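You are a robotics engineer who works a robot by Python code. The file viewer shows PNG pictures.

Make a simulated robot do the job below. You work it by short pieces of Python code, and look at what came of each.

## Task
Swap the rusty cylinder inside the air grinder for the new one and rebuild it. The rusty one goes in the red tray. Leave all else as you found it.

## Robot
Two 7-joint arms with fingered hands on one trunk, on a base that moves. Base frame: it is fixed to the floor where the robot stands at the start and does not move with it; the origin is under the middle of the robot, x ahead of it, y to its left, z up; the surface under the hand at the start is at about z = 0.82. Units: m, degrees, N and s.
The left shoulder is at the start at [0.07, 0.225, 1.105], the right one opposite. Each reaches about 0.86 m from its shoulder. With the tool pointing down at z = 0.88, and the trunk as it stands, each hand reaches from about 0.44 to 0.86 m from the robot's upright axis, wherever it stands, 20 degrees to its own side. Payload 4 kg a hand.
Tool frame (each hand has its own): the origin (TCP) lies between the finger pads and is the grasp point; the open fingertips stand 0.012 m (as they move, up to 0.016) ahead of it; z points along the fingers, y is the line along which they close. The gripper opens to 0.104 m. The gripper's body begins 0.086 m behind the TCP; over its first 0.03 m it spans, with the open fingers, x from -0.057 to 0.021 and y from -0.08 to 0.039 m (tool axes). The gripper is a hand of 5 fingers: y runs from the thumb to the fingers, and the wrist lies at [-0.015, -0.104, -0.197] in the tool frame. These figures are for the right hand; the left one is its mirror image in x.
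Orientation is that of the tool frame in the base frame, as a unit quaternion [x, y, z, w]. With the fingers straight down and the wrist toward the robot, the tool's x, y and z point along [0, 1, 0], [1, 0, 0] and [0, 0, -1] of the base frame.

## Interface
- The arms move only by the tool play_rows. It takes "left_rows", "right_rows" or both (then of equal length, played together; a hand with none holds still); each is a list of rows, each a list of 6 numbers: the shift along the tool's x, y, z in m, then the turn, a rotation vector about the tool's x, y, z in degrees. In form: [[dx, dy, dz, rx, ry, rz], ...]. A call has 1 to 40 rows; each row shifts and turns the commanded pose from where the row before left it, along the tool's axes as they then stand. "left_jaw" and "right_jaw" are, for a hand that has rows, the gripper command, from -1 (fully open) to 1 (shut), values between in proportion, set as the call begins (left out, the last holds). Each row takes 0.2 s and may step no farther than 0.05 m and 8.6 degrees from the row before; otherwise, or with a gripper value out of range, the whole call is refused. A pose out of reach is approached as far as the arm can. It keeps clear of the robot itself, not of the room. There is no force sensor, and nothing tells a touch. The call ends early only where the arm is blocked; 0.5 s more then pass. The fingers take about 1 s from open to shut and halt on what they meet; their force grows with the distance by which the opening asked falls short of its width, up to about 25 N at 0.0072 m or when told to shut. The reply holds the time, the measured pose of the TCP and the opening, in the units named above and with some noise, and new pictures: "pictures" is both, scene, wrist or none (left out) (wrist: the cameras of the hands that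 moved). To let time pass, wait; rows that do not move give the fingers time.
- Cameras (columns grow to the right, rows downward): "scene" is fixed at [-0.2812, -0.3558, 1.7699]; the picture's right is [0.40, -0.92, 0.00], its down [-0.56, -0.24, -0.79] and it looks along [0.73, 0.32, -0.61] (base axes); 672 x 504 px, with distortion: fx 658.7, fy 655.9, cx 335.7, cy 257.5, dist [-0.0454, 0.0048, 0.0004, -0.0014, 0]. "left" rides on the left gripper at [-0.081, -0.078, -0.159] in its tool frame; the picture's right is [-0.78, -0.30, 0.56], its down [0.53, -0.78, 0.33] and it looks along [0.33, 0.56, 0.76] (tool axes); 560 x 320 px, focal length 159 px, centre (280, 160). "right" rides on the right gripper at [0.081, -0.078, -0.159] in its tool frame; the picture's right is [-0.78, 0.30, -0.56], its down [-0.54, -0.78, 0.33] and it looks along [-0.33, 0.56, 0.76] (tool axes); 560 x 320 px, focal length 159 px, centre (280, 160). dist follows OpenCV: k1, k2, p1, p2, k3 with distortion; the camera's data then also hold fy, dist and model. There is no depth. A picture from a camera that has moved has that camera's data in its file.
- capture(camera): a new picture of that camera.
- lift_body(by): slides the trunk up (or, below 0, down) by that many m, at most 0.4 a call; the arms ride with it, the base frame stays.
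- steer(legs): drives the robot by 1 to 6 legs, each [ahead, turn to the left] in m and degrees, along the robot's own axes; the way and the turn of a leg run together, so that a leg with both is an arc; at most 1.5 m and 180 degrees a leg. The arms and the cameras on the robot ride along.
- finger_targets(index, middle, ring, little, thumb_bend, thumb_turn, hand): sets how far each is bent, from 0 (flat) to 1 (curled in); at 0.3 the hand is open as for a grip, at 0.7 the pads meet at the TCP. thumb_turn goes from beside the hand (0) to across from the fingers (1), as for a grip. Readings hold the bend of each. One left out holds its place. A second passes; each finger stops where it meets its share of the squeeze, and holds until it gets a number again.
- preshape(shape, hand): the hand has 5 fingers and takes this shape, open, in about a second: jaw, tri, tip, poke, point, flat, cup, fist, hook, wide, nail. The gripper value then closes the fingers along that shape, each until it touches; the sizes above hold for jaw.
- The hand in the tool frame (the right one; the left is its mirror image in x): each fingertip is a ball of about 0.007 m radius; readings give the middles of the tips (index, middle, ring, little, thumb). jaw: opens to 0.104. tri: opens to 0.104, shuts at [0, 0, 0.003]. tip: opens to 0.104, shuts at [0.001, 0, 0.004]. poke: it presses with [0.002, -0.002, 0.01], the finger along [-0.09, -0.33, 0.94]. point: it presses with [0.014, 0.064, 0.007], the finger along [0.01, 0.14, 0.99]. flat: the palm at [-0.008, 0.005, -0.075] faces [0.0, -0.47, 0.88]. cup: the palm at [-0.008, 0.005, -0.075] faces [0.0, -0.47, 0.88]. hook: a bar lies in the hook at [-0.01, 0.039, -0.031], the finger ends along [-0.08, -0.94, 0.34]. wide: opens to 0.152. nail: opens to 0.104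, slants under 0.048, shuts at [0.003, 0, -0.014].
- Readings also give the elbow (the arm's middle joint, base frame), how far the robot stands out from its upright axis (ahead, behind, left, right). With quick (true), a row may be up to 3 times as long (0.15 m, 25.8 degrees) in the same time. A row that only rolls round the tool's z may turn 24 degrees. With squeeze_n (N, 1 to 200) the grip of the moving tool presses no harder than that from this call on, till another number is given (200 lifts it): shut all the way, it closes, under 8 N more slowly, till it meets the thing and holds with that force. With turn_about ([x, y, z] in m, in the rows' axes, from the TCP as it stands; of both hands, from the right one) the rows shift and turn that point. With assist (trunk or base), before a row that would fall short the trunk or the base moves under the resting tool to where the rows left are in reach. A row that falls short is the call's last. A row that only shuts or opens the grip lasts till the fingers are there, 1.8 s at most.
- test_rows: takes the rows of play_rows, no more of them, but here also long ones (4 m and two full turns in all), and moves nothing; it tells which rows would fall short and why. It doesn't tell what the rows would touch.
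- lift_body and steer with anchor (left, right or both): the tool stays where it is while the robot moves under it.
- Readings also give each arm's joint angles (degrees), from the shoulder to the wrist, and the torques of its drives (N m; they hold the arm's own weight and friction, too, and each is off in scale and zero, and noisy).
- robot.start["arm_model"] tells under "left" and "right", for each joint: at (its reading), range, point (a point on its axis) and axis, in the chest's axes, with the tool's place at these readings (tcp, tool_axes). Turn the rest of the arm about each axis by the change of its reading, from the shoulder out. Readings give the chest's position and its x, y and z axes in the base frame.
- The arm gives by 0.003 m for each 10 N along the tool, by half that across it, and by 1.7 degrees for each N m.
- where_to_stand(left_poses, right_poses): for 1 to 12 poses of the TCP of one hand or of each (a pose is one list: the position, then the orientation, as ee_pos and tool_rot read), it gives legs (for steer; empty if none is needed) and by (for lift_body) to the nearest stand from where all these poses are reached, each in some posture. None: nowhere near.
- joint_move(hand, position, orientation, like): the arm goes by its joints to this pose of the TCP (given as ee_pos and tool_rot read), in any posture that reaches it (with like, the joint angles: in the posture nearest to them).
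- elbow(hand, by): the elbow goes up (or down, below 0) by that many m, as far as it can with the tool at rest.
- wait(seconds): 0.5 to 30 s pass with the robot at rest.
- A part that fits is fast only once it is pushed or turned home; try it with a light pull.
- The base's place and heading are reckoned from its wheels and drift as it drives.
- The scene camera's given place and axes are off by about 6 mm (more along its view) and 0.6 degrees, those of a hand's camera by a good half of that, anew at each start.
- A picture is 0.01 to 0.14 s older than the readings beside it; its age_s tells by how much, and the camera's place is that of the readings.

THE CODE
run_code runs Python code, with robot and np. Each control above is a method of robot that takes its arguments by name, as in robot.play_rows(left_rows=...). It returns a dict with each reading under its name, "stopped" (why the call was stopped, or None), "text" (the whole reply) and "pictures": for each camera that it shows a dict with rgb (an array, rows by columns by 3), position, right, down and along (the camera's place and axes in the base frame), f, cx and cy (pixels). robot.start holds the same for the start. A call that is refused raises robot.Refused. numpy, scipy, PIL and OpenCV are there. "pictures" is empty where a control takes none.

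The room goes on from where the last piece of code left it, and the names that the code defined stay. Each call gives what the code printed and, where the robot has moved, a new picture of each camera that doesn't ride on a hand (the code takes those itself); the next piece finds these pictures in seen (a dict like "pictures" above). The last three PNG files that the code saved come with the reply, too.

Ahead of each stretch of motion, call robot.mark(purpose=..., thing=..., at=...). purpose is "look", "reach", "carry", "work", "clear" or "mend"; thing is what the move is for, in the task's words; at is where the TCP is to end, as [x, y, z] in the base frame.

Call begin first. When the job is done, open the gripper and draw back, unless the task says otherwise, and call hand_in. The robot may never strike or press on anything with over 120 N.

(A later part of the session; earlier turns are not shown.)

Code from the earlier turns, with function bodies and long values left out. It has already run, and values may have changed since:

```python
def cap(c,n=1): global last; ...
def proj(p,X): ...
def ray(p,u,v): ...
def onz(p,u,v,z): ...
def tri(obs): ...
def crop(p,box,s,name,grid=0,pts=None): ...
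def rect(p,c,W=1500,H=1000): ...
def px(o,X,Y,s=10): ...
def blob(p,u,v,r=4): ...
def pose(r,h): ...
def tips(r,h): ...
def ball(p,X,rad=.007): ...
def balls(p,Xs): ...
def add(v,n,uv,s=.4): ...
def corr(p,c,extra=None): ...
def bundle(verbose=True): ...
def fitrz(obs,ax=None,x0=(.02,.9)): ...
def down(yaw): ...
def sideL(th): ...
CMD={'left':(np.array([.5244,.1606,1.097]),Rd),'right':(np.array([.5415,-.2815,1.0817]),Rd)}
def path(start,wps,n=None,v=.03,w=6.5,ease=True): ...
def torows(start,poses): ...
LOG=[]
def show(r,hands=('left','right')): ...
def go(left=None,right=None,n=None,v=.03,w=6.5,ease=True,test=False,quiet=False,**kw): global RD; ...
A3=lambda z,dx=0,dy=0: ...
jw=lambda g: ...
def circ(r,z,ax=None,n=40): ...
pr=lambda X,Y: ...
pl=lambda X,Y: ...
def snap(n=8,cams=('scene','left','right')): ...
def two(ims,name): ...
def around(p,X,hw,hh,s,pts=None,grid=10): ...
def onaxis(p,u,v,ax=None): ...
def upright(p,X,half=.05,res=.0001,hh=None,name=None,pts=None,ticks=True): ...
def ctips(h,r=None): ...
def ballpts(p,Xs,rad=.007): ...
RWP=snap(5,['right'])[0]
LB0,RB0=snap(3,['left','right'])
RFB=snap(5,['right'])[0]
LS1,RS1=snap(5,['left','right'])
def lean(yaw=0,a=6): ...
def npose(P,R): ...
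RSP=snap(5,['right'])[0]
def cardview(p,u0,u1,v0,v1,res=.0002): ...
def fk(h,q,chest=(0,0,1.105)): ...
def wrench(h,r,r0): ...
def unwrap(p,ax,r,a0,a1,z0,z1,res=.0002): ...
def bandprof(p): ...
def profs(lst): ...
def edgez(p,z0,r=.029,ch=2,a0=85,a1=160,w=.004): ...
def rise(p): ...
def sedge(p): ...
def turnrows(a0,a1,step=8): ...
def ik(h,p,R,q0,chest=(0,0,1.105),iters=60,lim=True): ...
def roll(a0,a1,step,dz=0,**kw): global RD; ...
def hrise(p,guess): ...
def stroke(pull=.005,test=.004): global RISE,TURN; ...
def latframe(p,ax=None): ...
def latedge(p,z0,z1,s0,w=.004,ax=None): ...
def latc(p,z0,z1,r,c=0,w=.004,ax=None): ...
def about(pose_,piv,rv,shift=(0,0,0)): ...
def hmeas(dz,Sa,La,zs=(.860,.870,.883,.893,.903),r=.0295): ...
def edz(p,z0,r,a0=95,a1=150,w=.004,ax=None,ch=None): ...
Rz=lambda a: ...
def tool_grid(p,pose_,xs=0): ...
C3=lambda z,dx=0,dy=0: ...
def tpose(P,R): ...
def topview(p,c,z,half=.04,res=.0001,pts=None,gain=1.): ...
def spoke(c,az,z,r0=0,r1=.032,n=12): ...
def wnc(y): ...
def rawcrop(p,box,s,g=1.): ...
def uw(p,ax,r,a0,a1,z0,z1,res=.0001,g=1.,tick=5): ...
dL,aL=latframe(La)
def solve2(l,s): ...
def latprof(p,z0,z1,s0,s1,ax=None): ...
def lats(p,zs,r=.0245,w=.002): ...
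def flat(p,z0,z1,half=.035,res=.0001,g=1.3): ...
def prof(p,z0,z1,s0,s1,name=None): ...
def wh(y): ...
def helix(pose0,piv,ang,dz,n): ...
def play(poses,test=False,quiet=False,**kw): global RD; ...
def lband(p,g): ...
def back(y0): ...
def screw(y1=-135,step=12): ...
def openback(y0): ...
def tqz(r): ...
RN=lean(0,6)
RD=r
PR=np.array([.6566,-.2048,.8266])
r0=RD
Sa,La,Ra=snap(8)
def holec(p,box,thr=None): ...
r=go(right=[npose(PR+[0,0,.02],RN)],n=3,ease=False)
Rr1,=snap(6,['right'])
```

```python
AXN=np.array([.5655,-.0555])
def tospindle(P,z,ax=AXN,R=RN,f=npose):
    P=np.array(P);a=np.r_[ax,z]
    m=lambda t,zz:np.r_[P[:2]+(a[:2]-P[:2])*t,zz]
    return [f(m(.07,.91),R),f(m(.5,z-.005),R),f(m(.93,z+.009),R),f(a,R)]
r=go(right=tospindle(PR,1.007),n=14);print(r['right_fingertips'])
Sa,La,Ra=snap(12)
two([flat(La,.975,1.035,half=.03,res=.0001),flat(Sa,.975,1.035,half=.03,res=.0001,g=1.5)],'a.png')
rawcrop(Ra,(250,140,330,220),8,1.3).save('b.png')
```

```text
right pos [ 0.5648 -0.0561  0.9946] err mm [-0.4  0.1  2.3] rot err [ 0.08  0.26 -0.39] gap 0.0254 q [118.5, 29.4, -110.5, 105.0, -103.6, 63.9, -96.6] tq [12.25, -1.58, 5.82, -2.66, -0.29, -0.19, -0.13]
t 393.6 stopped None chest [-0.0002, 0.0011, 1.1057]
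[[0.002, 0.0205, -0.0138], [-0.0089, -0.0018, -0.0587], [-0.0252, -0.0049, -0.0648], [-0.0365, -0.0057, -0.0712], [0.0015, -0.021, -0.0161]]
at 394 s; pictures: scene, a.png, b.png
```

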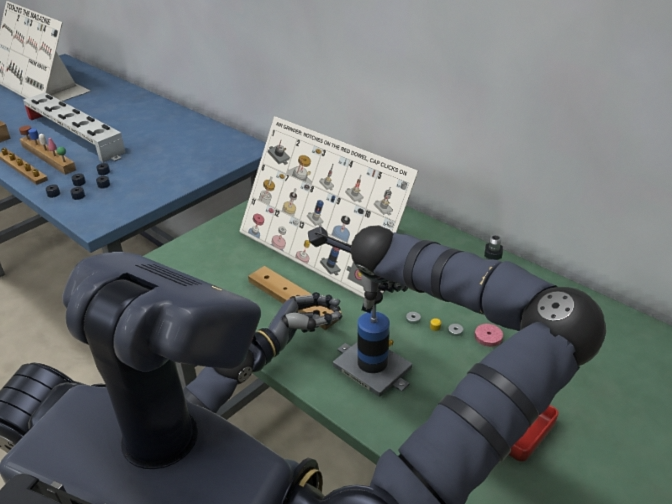

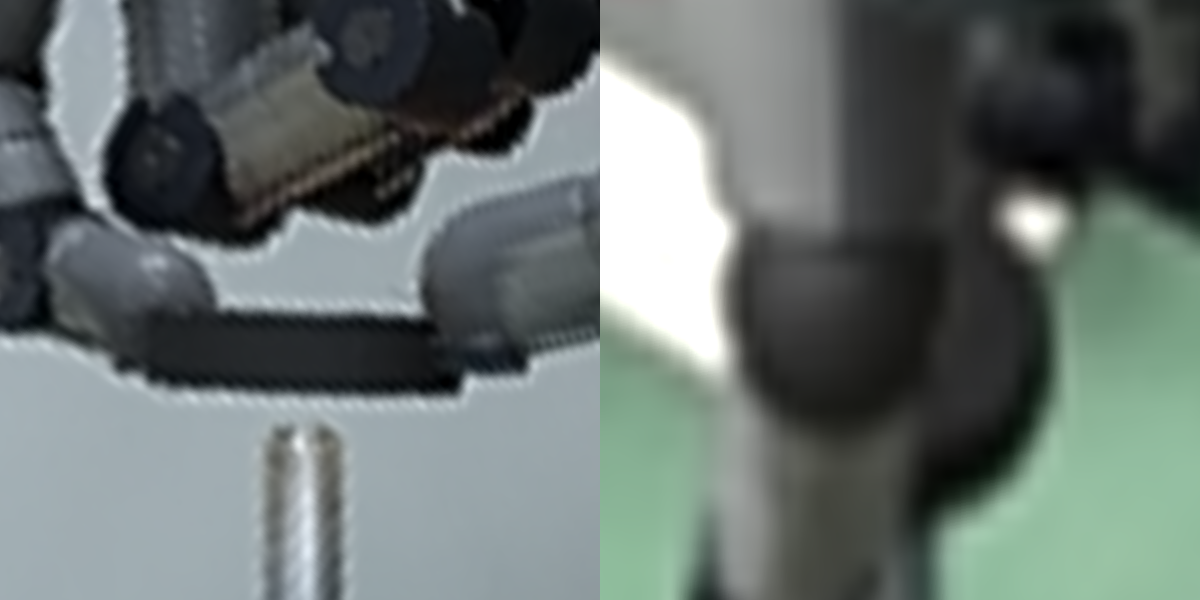

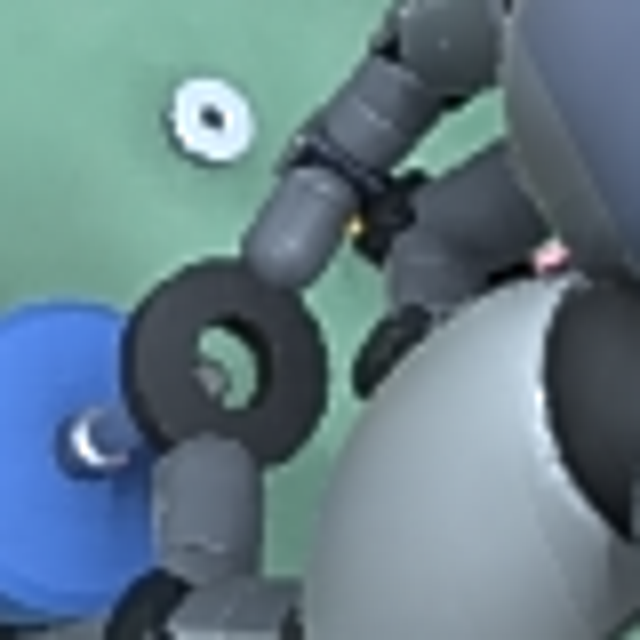

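```python
AXN=AXN+solve2(0,.0006)
r=go(right=[npose([*AXN,.964],RN)],n=7);print(r['right_fingertips'])
Sa,La,Ra=snap(12)
two([flat(La,.93,1.01,half=.03,res=.0001),flat(Sa,.93,1.01,half=.03,res=.0001,g=1.5)],'a.png')
rawcrop(Ra,(250,140,330,220),8,1.3).save('b.png')
```

```text
right pos [ 0.5667 -0.0574  0.951 ] err mm [ 1.2 -0.7  1.7] rot err [ 0.08  0.26 -0.39] gap 0.0254 q [115.6, 28.8, -114.0, 106.4, -108.9, 60.8, -92.3] tq [12.71, -1.49, 5.75, -2.41, -0.35, -0.21, -0.04]
t 395.2 stopped None chest [-0.0001, -0.0003, 1.1033]
[[0.002, 0.0205, -0.0138], [-0.0089, -0.0018, -0.0587], [-0.0252, -0.0049, -0.0648], [-0.0365, -0.0057, -0.0712], [0.0015, -0.021, -0.0161]]
at 395 s; pictures: scene, a.png, b.png
```

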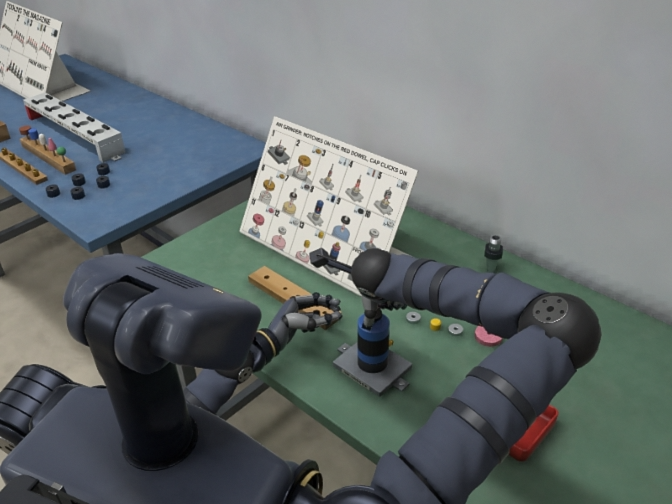

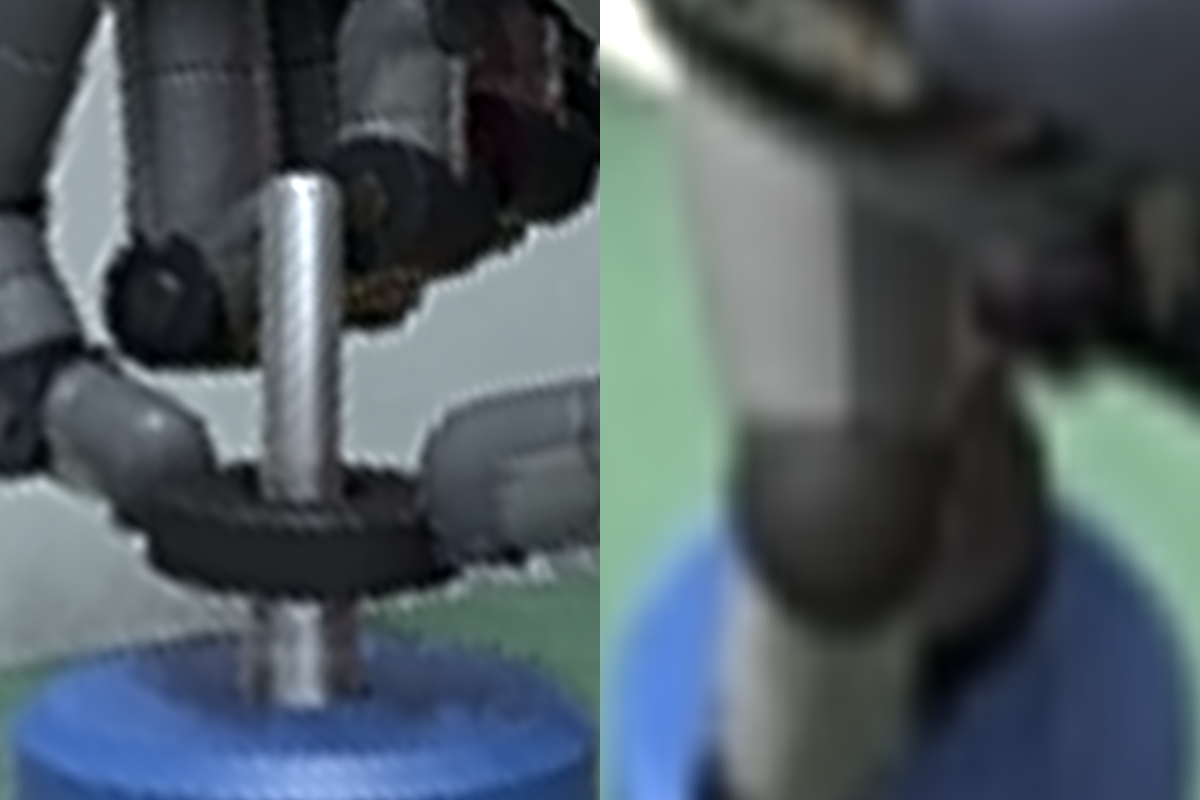

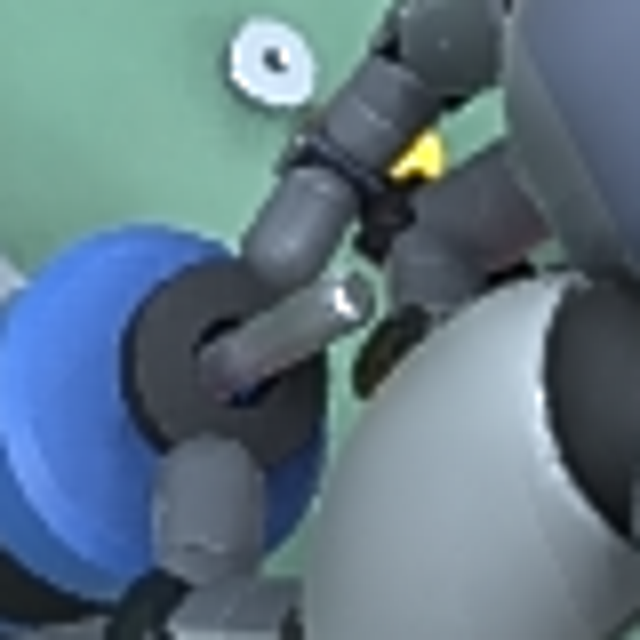

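```python
r0=RD
r=go(right=[npose([*AXN,.9505],RN)],n=5);print(r['right_fingertips'],wrench('right',r,r0))
Sa,La,Ra=snap(12)
two([flat(La,.92,1.0,half=.035,res=.0001),flat(LS1,.92,1.0,half=.035,res=.0001)],'a.png')
FB=np.array([.725,-.088])
two([topview(p,FB,.828,.03,.0001,circ(.015,.828,FB),1.) for p in (Sa,Ra,RFB)],'b.png')
```

```text
right pos [ 0.5663 -0.057   0.9388] err mm [ 0.8 -0.3  3. ] rot err [ 0.08  0.26 -0.39] gap 0.0238 q [114.4, 28.7, -114.6, 106.7, -110.8, 60.2, -91.0] tq [11.52, -1.83, 5.06, -2.05, -0.24, -0.15, -0.08]
t 396.5 stopped None chest [-0.0004, -0.0003, 1.1033]
[[0.0019, 0.0207, -0.0129], [-0.0089, -0.0018, -0.0587], [-0.0252, -0.0045, -0.0647], [-0.0366, -0.0043, -0.0717], [0.0015, -0.021, -0.0161]] [ 0.03  0.55 -2.42 -0.08 -0.09 -0.03]
at 397 s; pictures: scene, a.png, b.png
```

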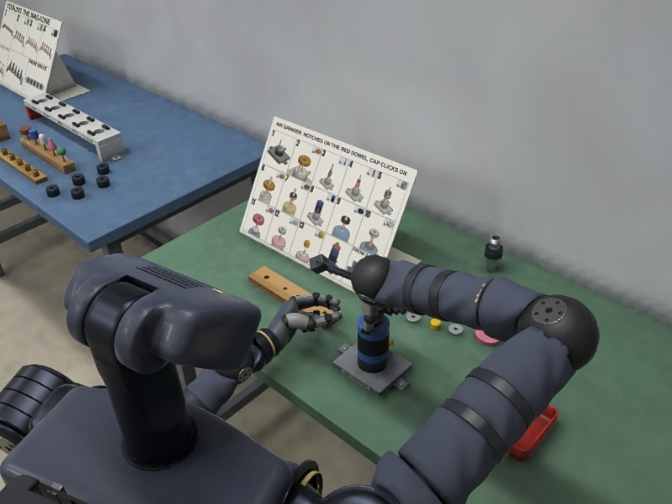

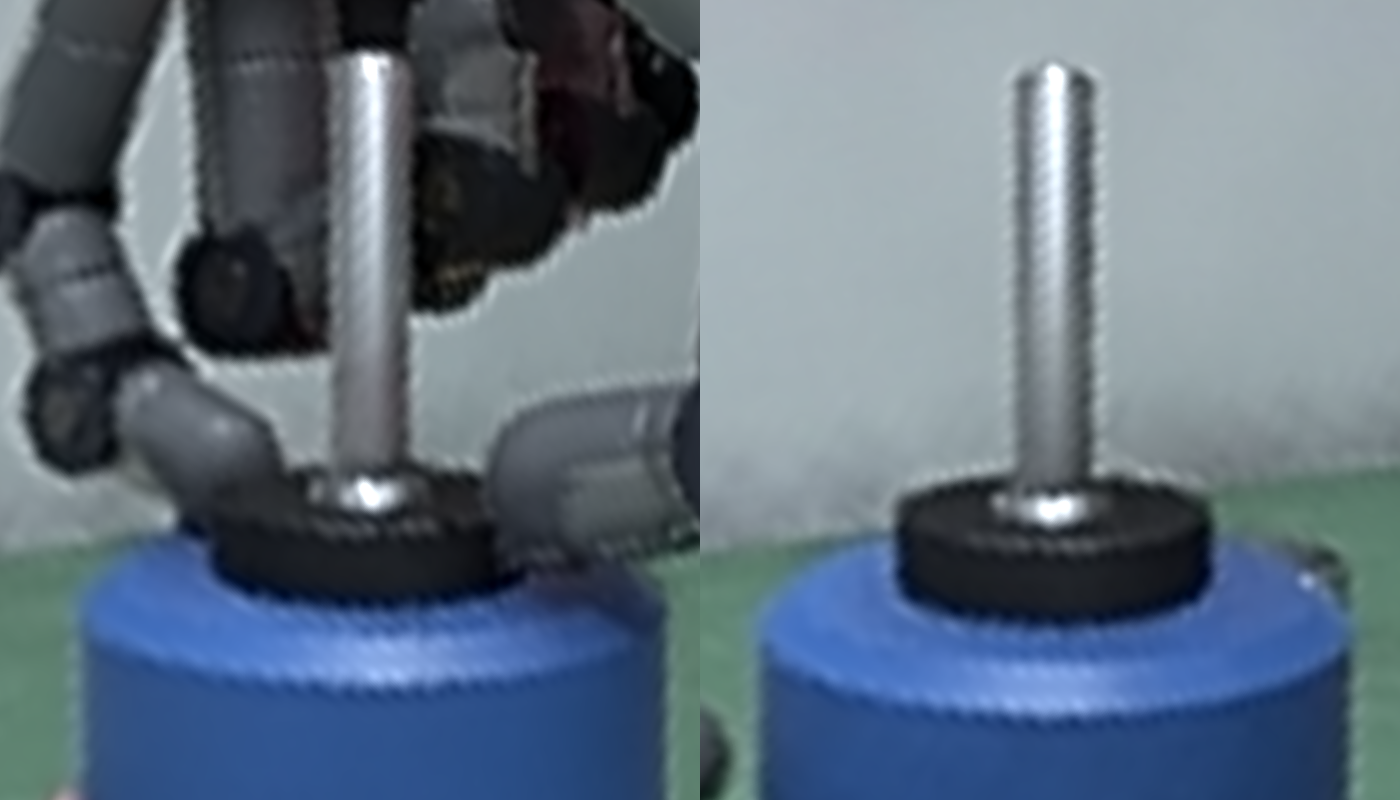

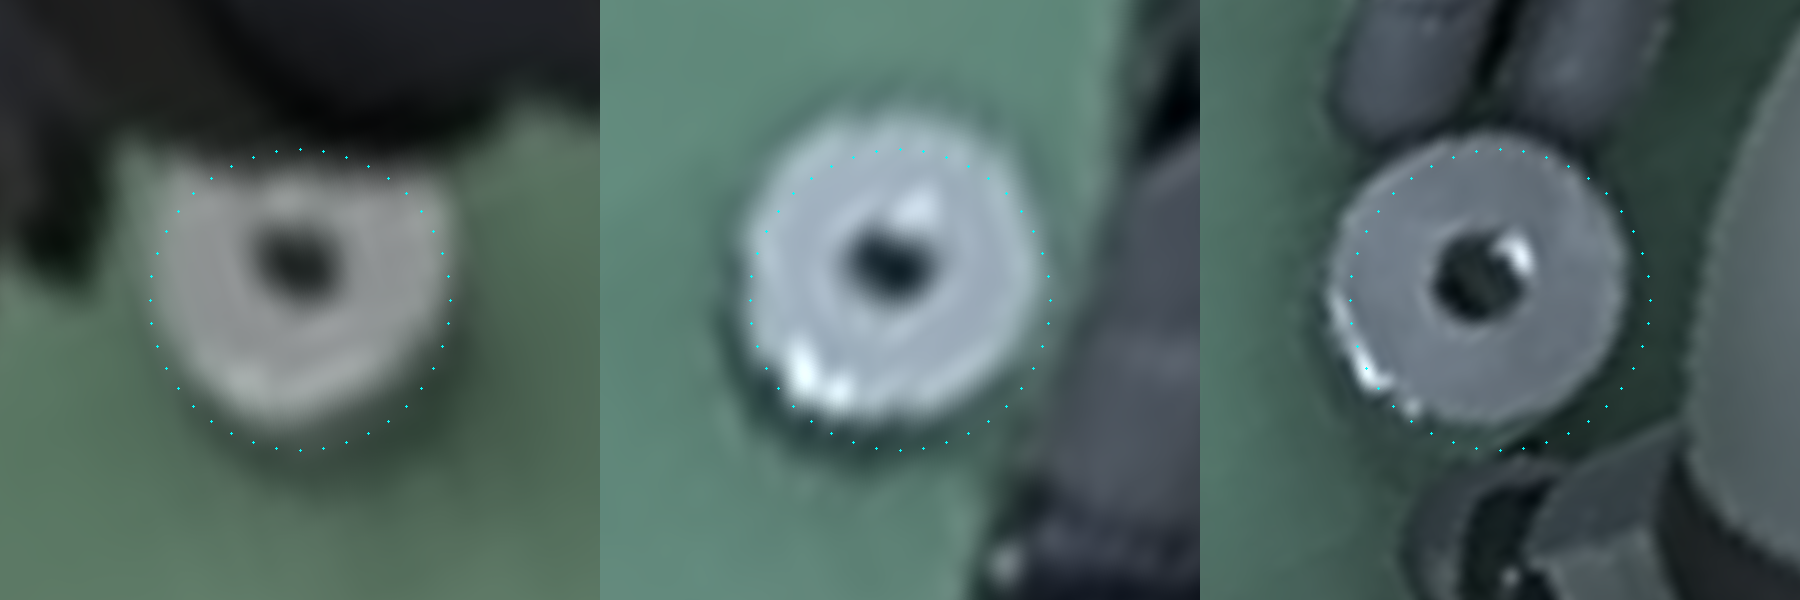

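```python
Rring=Ra
robot.mark(purpose="clear",thing="black ring",at=[AXN[0],AXN[1]-.04,.96])
r=go(right=[npose([*AXN,.9515],RN)],n=2,right_jaw=jw(.040),quiet=True)
FB=np.array([.7278,-.0868]);RNB=lean(15,6)
robot.mark(purpose="reach",thing="lower flange",at=[FB[0],FB[1],.814])
W=[npose([AXN[0],AXN[1]-.008,.962],RN),npose([AXN[0]+.012,AXN[1]-.04,.978],RN),npose([.65,-.105,.965],lean(6,6)),npose([.718,-.09,.90],lean(14,6)),npose([*FB,.85],RNB)]
r=go(right=W,n=14,right_jaw=jw(.038))
Sa,La,Ra=snap(12)
two([topview(Ra,FB,.828,.03,.0001,circ(.015,.828,FB),1.2),flat(La,.92,1.0,half=.035,res=.000133)],'a.png')
```

```text
right pos [ 0.7282 -0.0896  0.8361] err mm [ 0.5 -2.1  0.8] rot err [ 0.32 -0.17 -0.2 ] gap 0.0376 q [92.1, 19.8, -110.0, 59.4, -92.6, 38.7, -146.8] tq [16.86, -0.75, 5.08, -1.64, -0.03, -0.7, -0.06]
t 401.3 stopped None chest [0.0004, 0.0003, 1.1052]
at 401 s; pictures: scene, a.png
```

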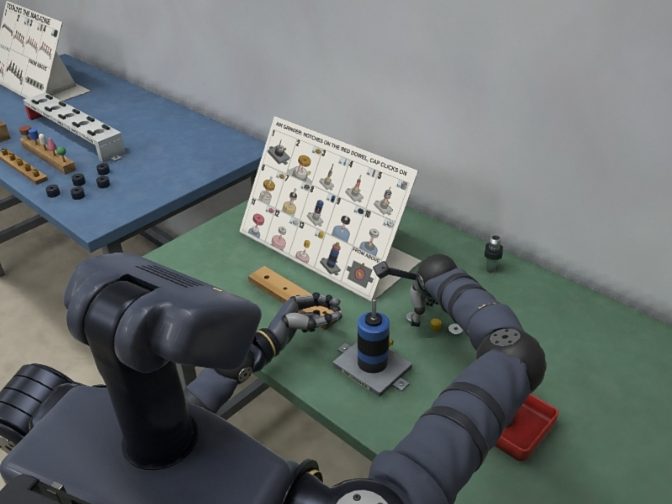

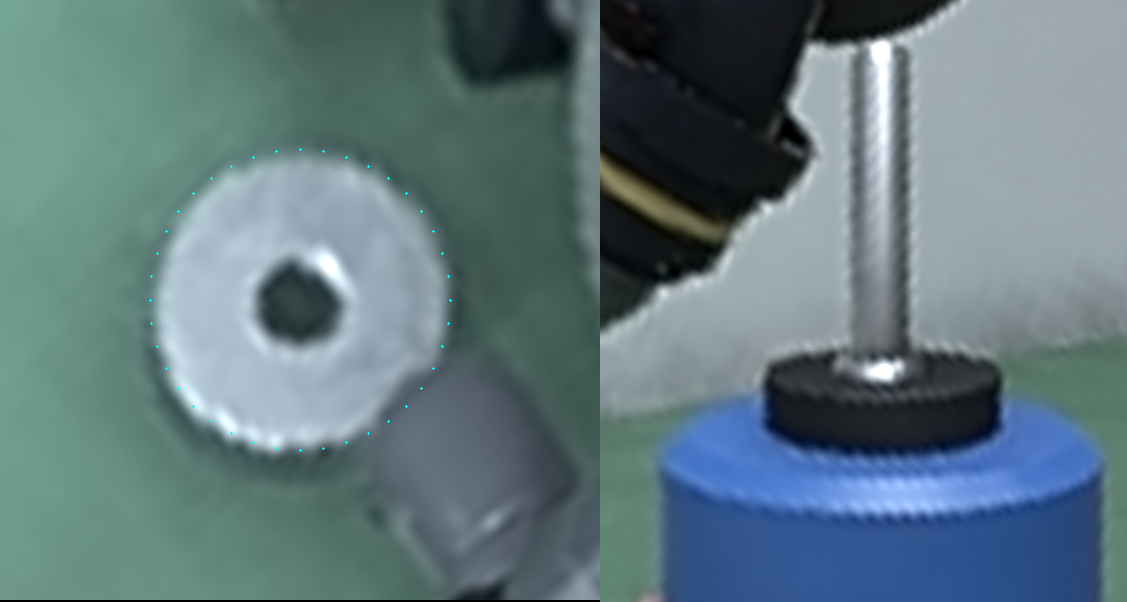

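```python
PB=np.array([.7276,-.0860,.8268]);r0=RD
r=go(right=[npose(PB,RNB)],n=5);print(r['right_fingertips'],wrench('right',r,r0))
Ra,=snap(8,['right'])
two([rawcrop(p,(250,140,330,220),7,g) for p,g in ((RSP,1.6),(Ra,1.4))],'a.png')
```

```text
right pos [ 0.73   -0.0888  0.8129] err mm [ 2.5 -2.1  0.8] rot err [ 0.13 -0.01 -0.44] gap 0.0376 q [89.8, 18.9, -110.5, 57.8, -93.5, 37.0, -146.5] tq [16.39, -1.33, 5.27, -1.77, 0.06, -0.94, -0.14]
t 402.8 stopped None chest [0.0003, 0.0006, 1.1052]
[[0.0018, 0.0254, -0.014], [-0.0094, -0.0039, -0.0468], [-0.0253, -0.0073, -0.0559], [-0.0371, -0.008, -0.0622], [0.0012, -0.0267, -0.0144]] [ 4.26  1.14 -1.5   0.13  0.67  0.43]
at 403 s; pictures: scene, a.png
```

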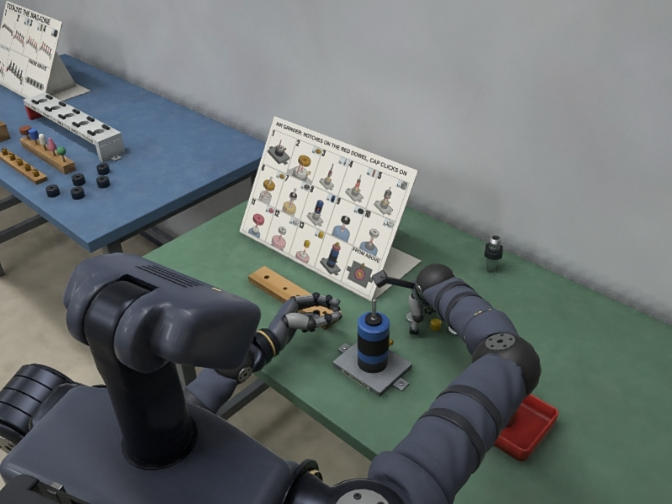

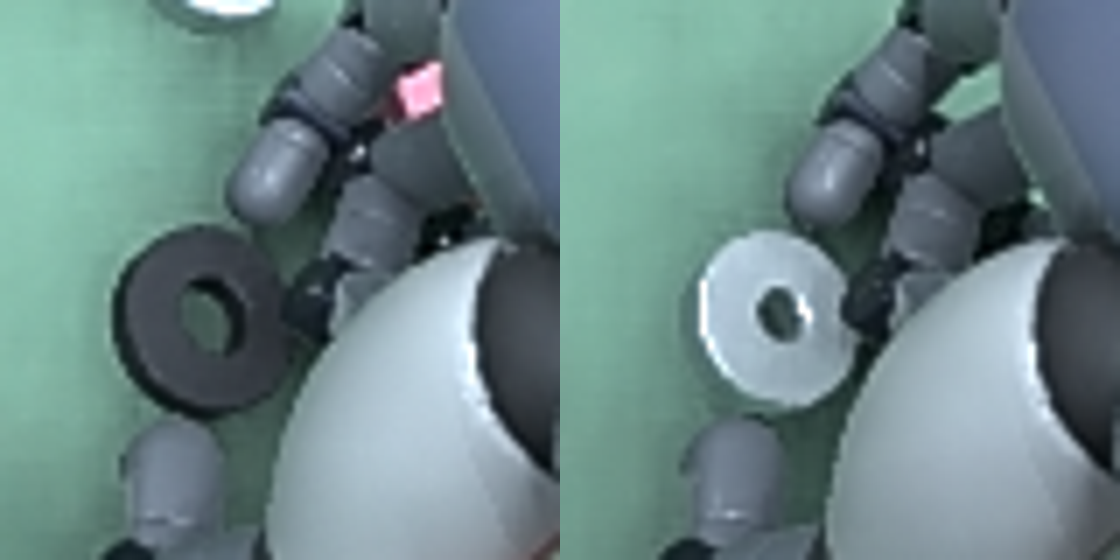

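```python
r=go(right=[npose(PB,RNB)],n=1,right_jaw=1,squeeze_n=9);print(r['right_fingertips'])
robot.mark(purpose="carry",thing="lower flange onto the spindle",at=[.5655,-.056,.946])
r=go(right=[npose(PB+[0,0,.02],RNB)],n=3,ease=False);print(r['right_fingertips'])
Rr2,=snap(6,['right'])
two([rawcrop(p,(250,140,330,220),7,g) for p,g in ((Rr1,1.6),(Rr2,1.4))],'a.png')
```

```text
right pos [ 0.7301 -0.0888  0.8132] err mm [ 2.6 -2.1  1.1] rot err [ 0.13 -0.01 -0.44] gap 0.0233 q [89.8, 18.9, -110.4, 57.8, -93.5, 37.0, -146.5] tq [16.43, -0.67, 5.17, -1.71, 0.03, -0.8, -0.08]
t 404.3 stopped None chest [0.0004, 0.0004, 1.1052]
[[0.0027, 0.0177, -0.0138], [-0.0082, -0.0033, -0.0528], [-0.0248, -0.007, -0.061], [-0.0363, -0.0079, -0.0665], [0.0036, -0.0207, -0.015]]
right pos [ 0.7279 -0.0887  0.8349] err mm [ 0.4 -2.   2.8] rot err [ 0.22 -0.09 -0.28] gap 0.0231 q [91.8, 19.7, -109.8, 59.3, -92.9, 38.8, -146.5] tq [16.27, -1.38, 5.06, -1.67, -0.07, -0.83, -0.02]
t 405.4 stopped None chest [0.0003, 0.0004, 1.1052]
[[0.0017, 0.0195, -0.0122], [-0.0087, -0.0037, -0.0592], [-0.0256, -0.0049, -0.0659], [-0.0373, -0.0046, -0.0701], [0.0036, -0.0207, -0.015]]
at 405 s; pictures: scene, a.png
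```

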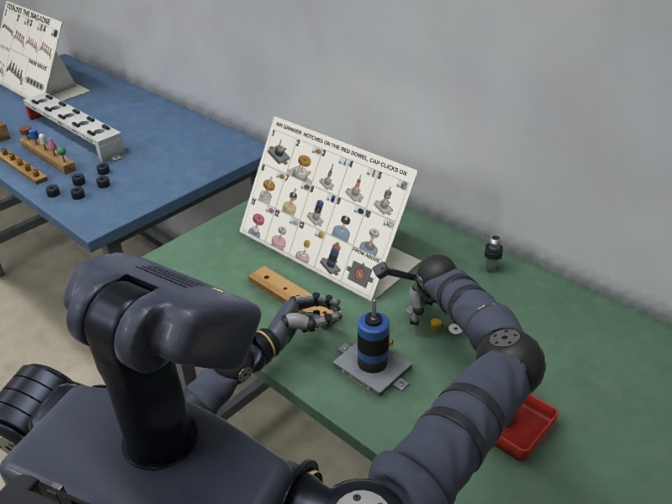

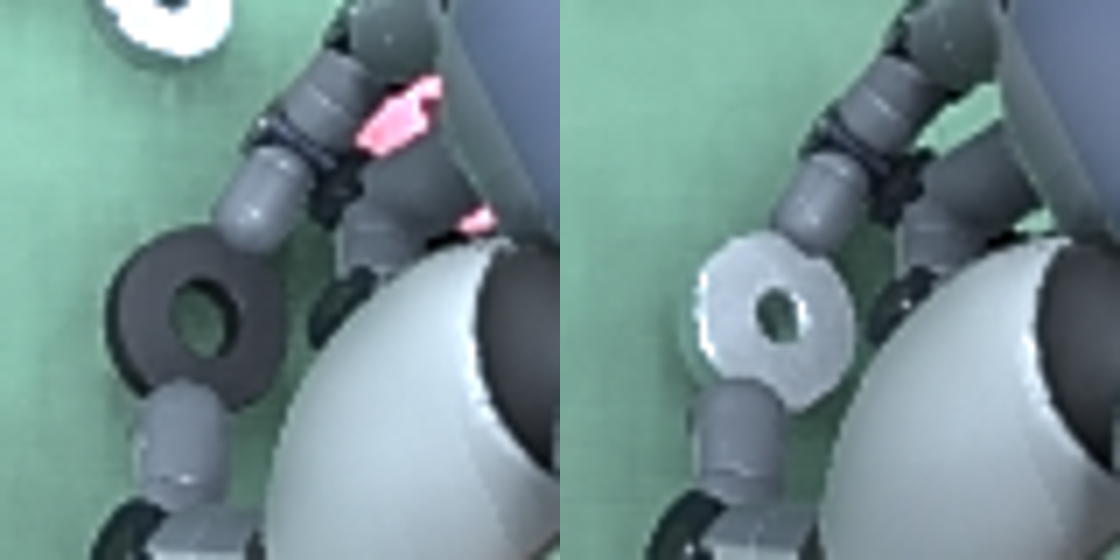

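```python
AXB=AXN+[-.0003,.0008]
def overtop(P,y0,ax,z,f=npose,a=6):
    return [f([P[0]-.003,P[1],.92],lean(y0,a)),f([P[0]-.035,P[1]+.1*(ax[1]-P[1]),1.0],lean(y0*.8,a)),f([ax[0]+.055,ax[1]+.35*(P[1]-ax[1]),z+.014],lean(y0*.35,a)),f([ax[0]+.006,ax[1]+.03*(P[1]-ax[1]),z+.010],lean(0,a)),f([*ax,z],lean(0,a))]
r=go(right=overtop(PB,15,AXB,1.0065),n=16);print(r['right_fingertips'])
Sa,La,Ra=snap(12)
two([flat(La,.975,1.025,half=.03,res=.00008),flat(Sa,.975,1.025,half=.03,res=.00008,g=1.5)],'a.png')
rawcrop(Ra,(250,140,330,220),8,1.1).save('b.png')
```

```text
right pos [ 0.5661 -0.0582  0.9927] err mm [ 0.9 -2.3  0.9] rot err [-0.08  0.08  0.  ] gap 0.0231 q [120.7, 28.6, -113.4, 104.9, -102.2, 61.5, -96.6] tq [12.46, -1.52, 5.45, -2.57, -0.28, -0.2, -0.04]
t 409.1 stopped None chest [-0.0, 0.0005, 1.1058]
[[0.0017, 0.0195, -0.0122], [-0.0087, -0.0037, -0.0592], [-0.0256, -0.0049, -0.0659], [-0.0373, -0.0046, -0.0701], [0.0024, -0.0208, -0.0148]]
at 409 s; pictures: scene, a.png, b.png
```

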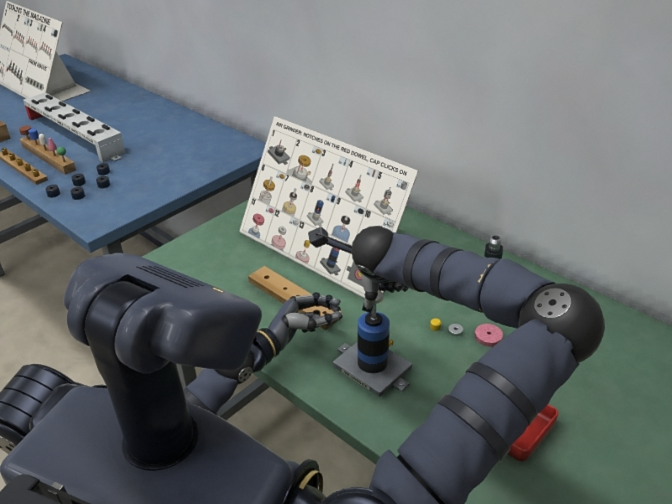

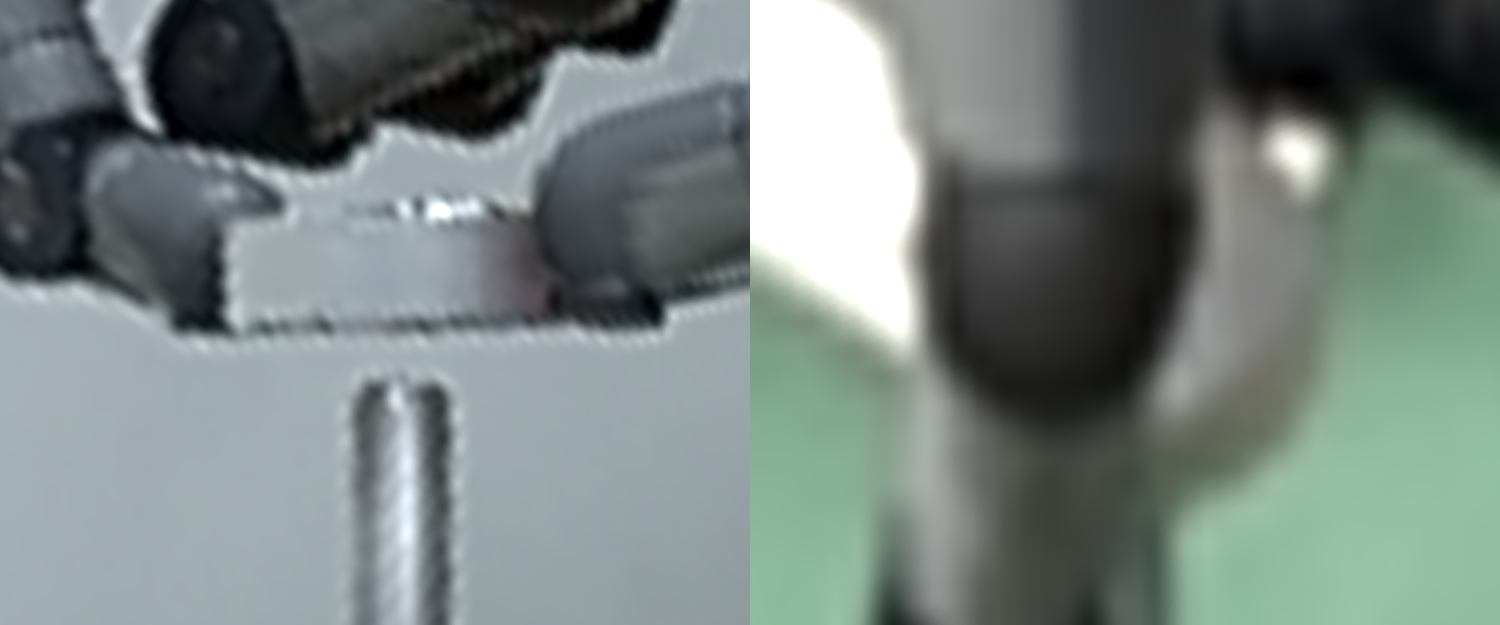

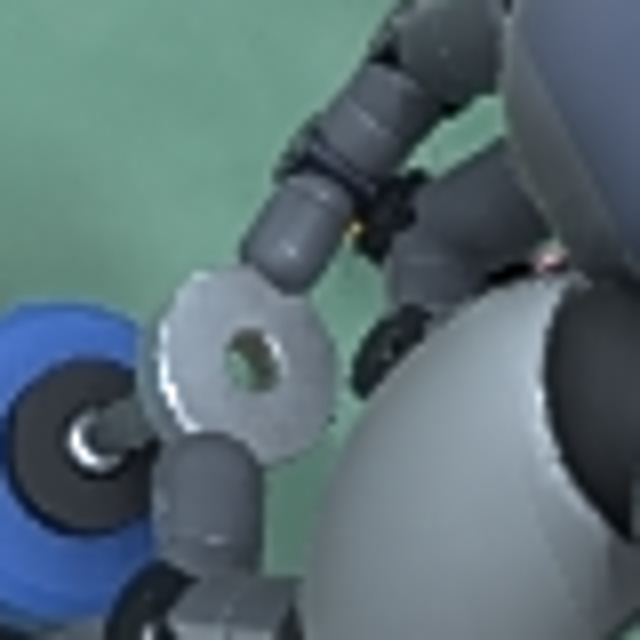

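```python
d=solve2(-.0004,-.0009);print(d)
c=np.r_[AXB,1.002]
PBa=about(CMD['right'],c,dL*1.8,shift=(*d,-.001))
r0=RD
r=go(right=[PBa,(PBa[0]-[0,0,.011],PBa[1])],n=7);print(r['right_fingertips'],wrench('right',r,r0))
Sa,La,Ra=snap(12)
two([flat(La,.965,1.015,half=.03,res=.00008),flat(Sa,.965,1.015,half=.03,res=.00008,g=1.5)],'a.png')
rawcrop(Ra,(250,140,330,220),8,1.1).save('b.png')
```

```text
[-0.00010762  0.00091592]
right pos [ 0.5655 -0.056   0.9826] err mm [ 0.1 -1.2  2.8] rot err [-0.23 -0.01 -0.25] gap 0.0234 q [119.7, 28.8, -114.2, 106.8, -106.5, 60.4, -92.6] tq [12.5, -1.52, 5.83, -2.6, -0.3, -0.26, -0.05]
t 410.8 stopped None chest [-0.0005, 0.0007, 1.1057]
[[0.0017, 0.0195, -0.0122], [-0.0087, -0.0037, -0.0592], [-0.0256, -0.0049, -0.0659], [-0.0373, -0.0046, -0.0701], [0.0024, -0.0208, -0.0148]] [ 0.07  0.23  0.5  -0.    0.05  0.04]
at 411 s; pictures: scene, a.png, b.png
```

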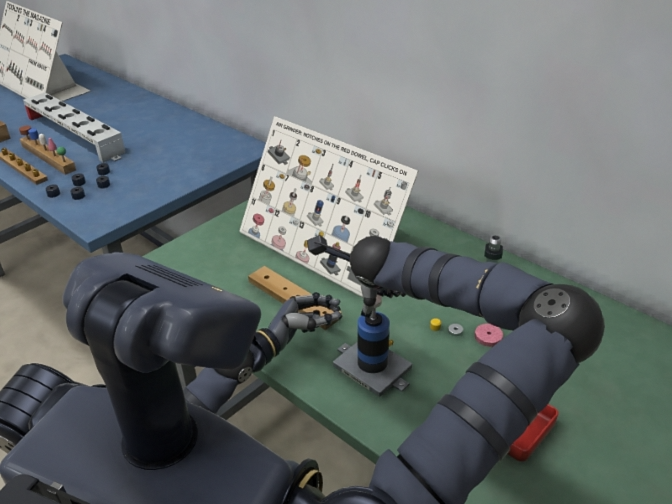

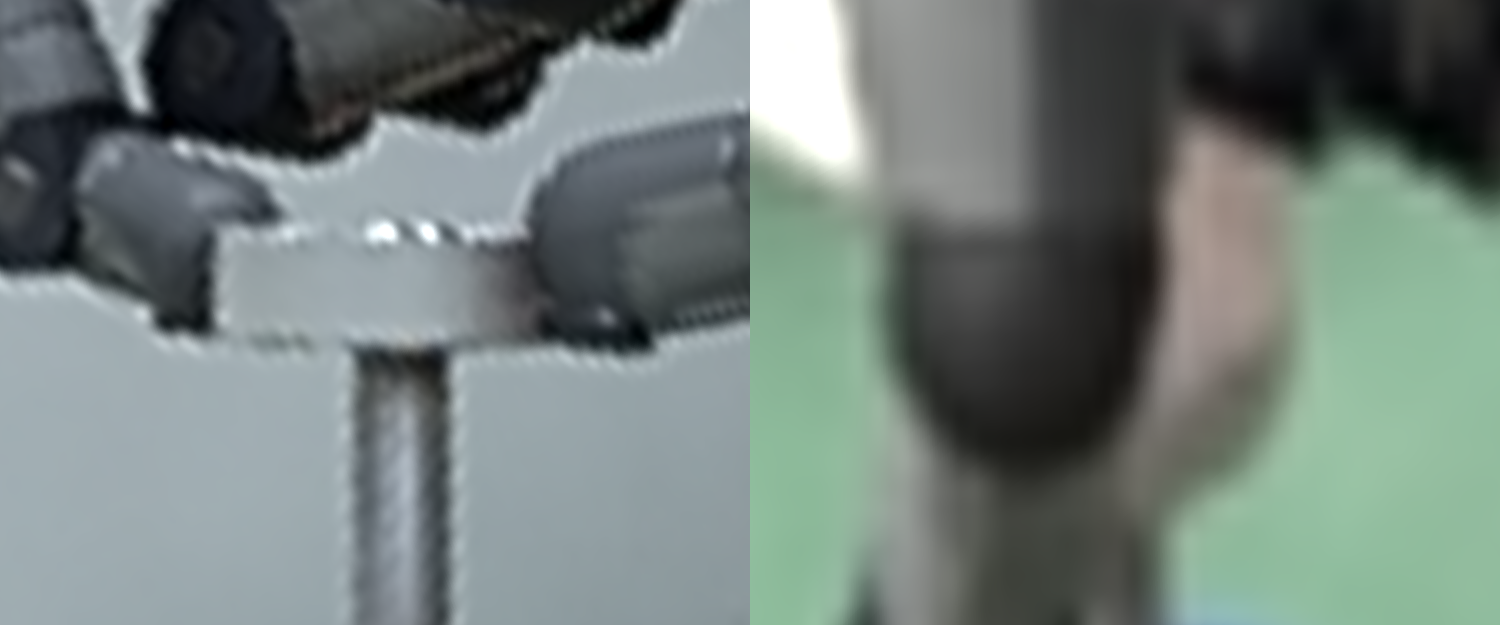

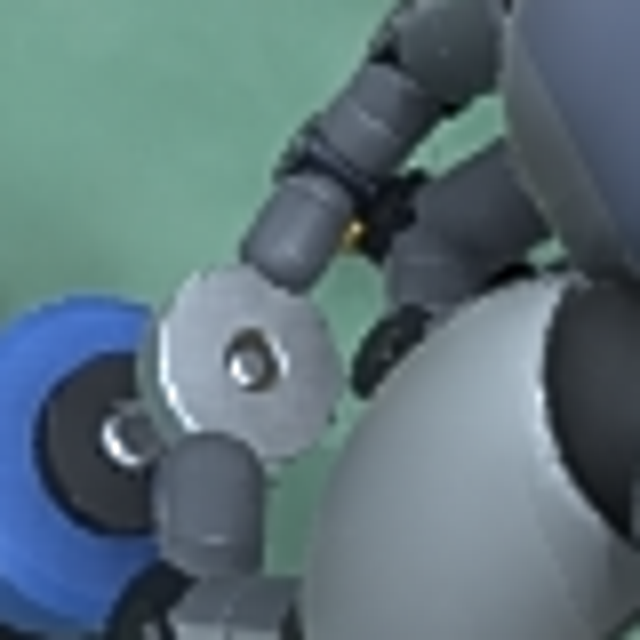

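```python
d=solve2(.0002,.0005)
PBb=(CMD['right'][0]+[*d,-.0368],CMD['right'][1]);r0=RD
r=go(right=[PBb],n=8);print(r['right_fingertips'],wrench('right',r,r0))
Sa,La,Ra=snap(12)
two([flat(La,.93,1.0,half=.035,res=.0001),flat(LB0,.93,1.0,half=.035,res=.0001)],'a.png')
WC=np.array([.735,-.247])
two([rawcrop(Ra,(250,140,330,220),7,1.1),topview(Sa,WC,.832,.04,.00015,circ(.028,.832,WC),1.1),topview(RWP,WC,.832,.04,.00015,circ(.028,.832,WC),1.1)],'b.png')
for c_,rr in LOG:
    if 72<rr['time_s']<92: print(rr['time_s'],c_['right'][0].round(4),round(rr['right_ee_pos'][2]-c_['right'][0][2],4),rr['right_shape'],rr['right_finger_gap'],[rr['right_fingertips'][i] for i in (0,1,4)])
```

```text
right pos [ 0.5665 -0.0551  0.9455] err mm [1.  0.2 2.5] rot err [-0.07 -0.17 -0.25] gap 0.0236 q [116.0, 28.5, -116.0, 107.6, -112.2, 58.7, -88.8] tq [11.76, -1.22, 4.99, -1.95, -0.09, -0.18, -0.14]
t 412.8 stopped None chest [-0.0, 0.0, 1.1062]
[[0.0017, 0.0195, -0.0122], [-0.0087, -0.0037, -0.0592], [-0.0256, -0.0049, -0.0659], [-0.0373, -0.0046, -0.0701], [0.0013, -0.0206, -0.0148]] [-1.74 -1.99 -1.48  0.3  -0.2   0.2 ]
75.1 [ 0.5664 -0.0559  0.972 ] 0.0011 tri 0.0687 [[0.0082, 0.0412, 0.0053], [-0.0084, 0.042, 0.004], [0.0003, -0.0407, 0.0035]]
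77.0 [ 0.5664 -0.0559  0.972 ] 0.001 tri 0.0489 [[0.0077, 0.031, 0.0036], [-0.0091, 0.0312, 0.0036], [-0.0003, -0.0343, 0.0031]]
78.4 [ 0.5664 -0.0559  0.984 ] -0.0005 tri 0.0483 [[0.0077, 0.031, 0.0036], [-0.0091, 0.0312, 0.0036], [0.0003, -0.0333, 0.0038]]
79.5 [ 0.5664 -0.0559  1.014 ] 0.0005 tri 0.0483 [[0.0077, 0.031, 0.0036], [-0.0091, 0.0312, 0.0036], [0.0003, -0.0333, 0.0038]]
83.5 [ 0.735  -0.247   0.8327] 0.001 tri 0.0484 [[0.0077, 0.031, 0.0036], [-0.0091, 0.0312, 0.0036], [0.0003, -0.0333, 0.0038]]
85.2 [ 0.735  -0.247   0.8322] 0.0015 tri 0.0683 [[0.0083, 0.0404, 0.004], [-0.0085, 0.0406, 0.0035], [0.0008, -0.0427, 0.0033]]
86.2 [ 0.735  -0.247   0.8677] 0.0027 tri 0.0683 [[0.0083, 0.0404, 0.004], [-0.0085, 0.0406, 0.0035], [0.0008, -0.0427, 0.0033]]
89.7 [ 0.5664 -0.0559  0.9617] -0.0014 tri 0.0387 [[0.0086, 0.0257, 0.0042], [-0.0094, 0.0259, 0.0039], [0.0004, -0.0278, 0.0029]]
91.5 [ 0.5664 -0.0559  0.9617] 0.0003 tri 0.0247 [[0.009, 0.018, 0.004], [-0.008, 0.0178, 0.0036], [0.0003, -0.0203, 0.002]]
at 413 s; pictures: scene, a.png, b.png
```

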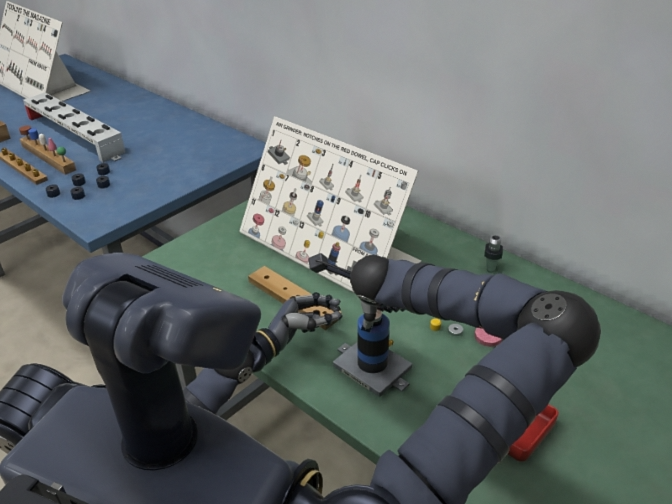

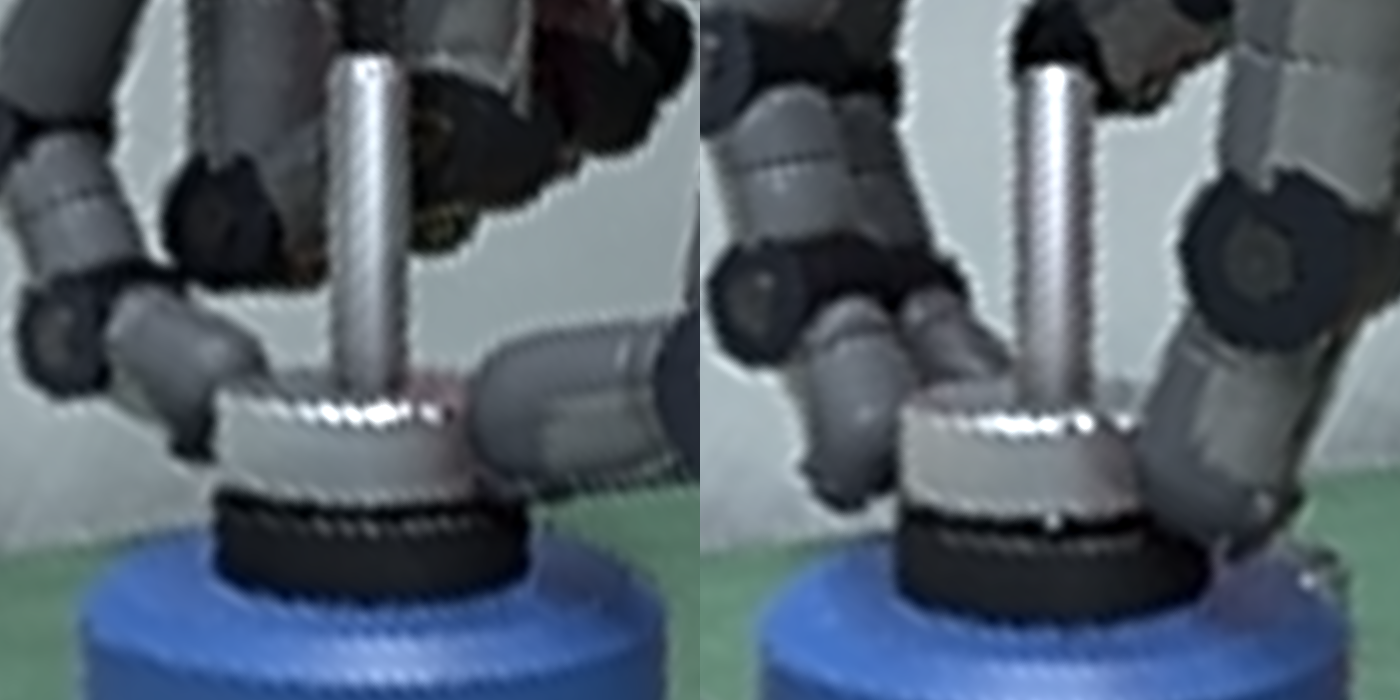

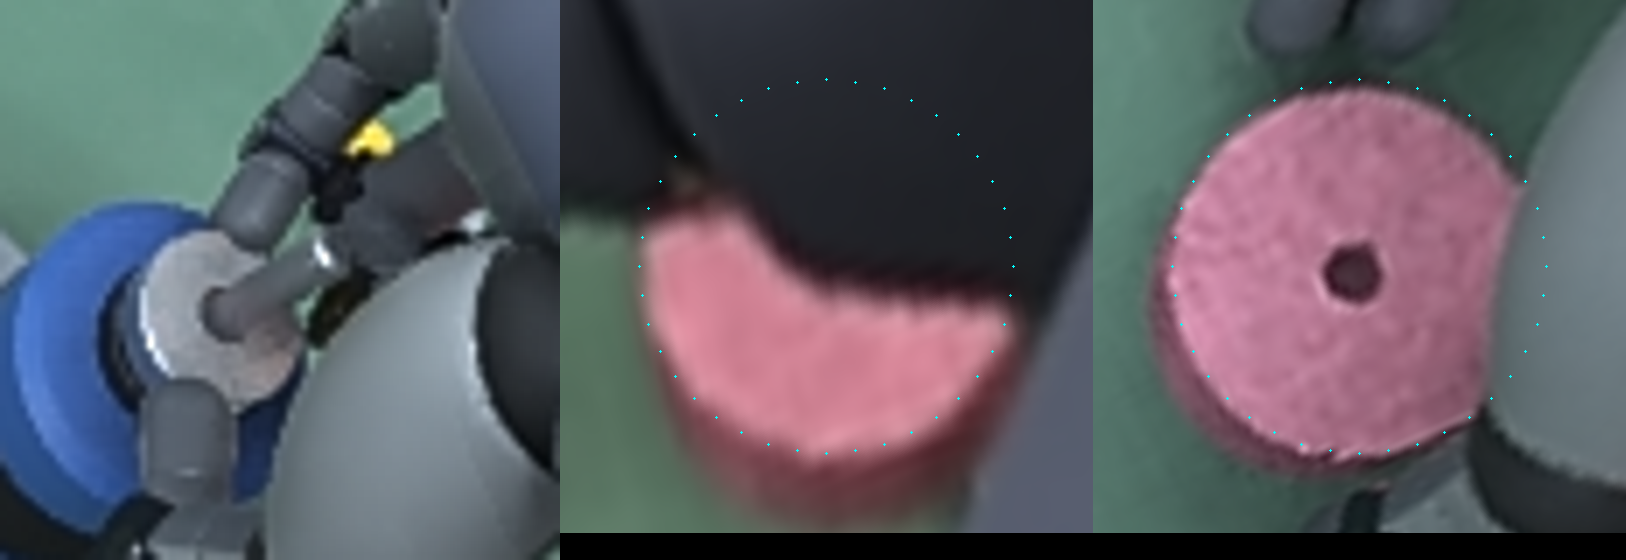

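```python
robot.mark(purpose="clear",thing="lower flange",at=[AXN[0],AXN[1]-.04,.965])
pB,RB_=CMD['right']
r=go(right=[(pB+[0,0,.001],RB_)],n=2,right_jaw=jw(.040),quiet=True)
WC=np.array([.7347,-.247])
robot.mark(purpose="reach",thing="wheel",at=[WC[0],WC[1],.832])
W=[(pB+[0,-.008,.012],RB_),(pB+[.008,-.045,.026],RB_),([.65,-.17,.945],lean(0,3)),([.725,-.24,.895],down(0)),([*WC,.87],down(0))]
r=go(right=W,n=14)
r=robot.preshape(shape='tri',hand='right');RD=r
Sa,La,Ra=snap(12)
two([topview(Ra,WC,.832,.04,.00012,circ(.028,.832,WC),1.2),flat(La,.92,1.0,half=.035,res=.00012)],'a.png')
print(np.array(r['right_ee_pos'])-CMD['right'][0])
def mspin(Sa,La): print('spindle L',latc(La,.978,.99,.004,c=.001,w=.002),'housing L',latc(La,.89,.91,.0295,c=.001),'spindle S',latc(Sa,.978,.99,.004,c=.0005,w=.0025),'housing S',latc(Sa,.89,.91,.0295,c=.0005))
mspin(Sa,La)
```

```text
right pos [ 0.7357 -0.2477  0.8723] err mm [ 1.  -0.7  2.3] rot err [ 0.24  0.08 -0.32] gap 0.041 q [100.7, 31.6, -118.9, 64.1, -95.2, 42.6, -138.8] tq [16.1, -1.28, 4.83, -2.11, -0.18, -0.7, -0.03]
t 417.7 stopped None chest [0.0003, 0.0001, 1.1066]
[ 0.0013 -0.0009  0.002 ]
spindle L (np.float64(0.77), np.float64(5.6)) housing L (np.float64(2.25), np.float64(59.6)) spindle S (np.float64(-0.08), np.float64(7.6)) housing S (np.float64(0.61), np.float64(59.1))
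at 419 s; pictures: scene, a.png
```

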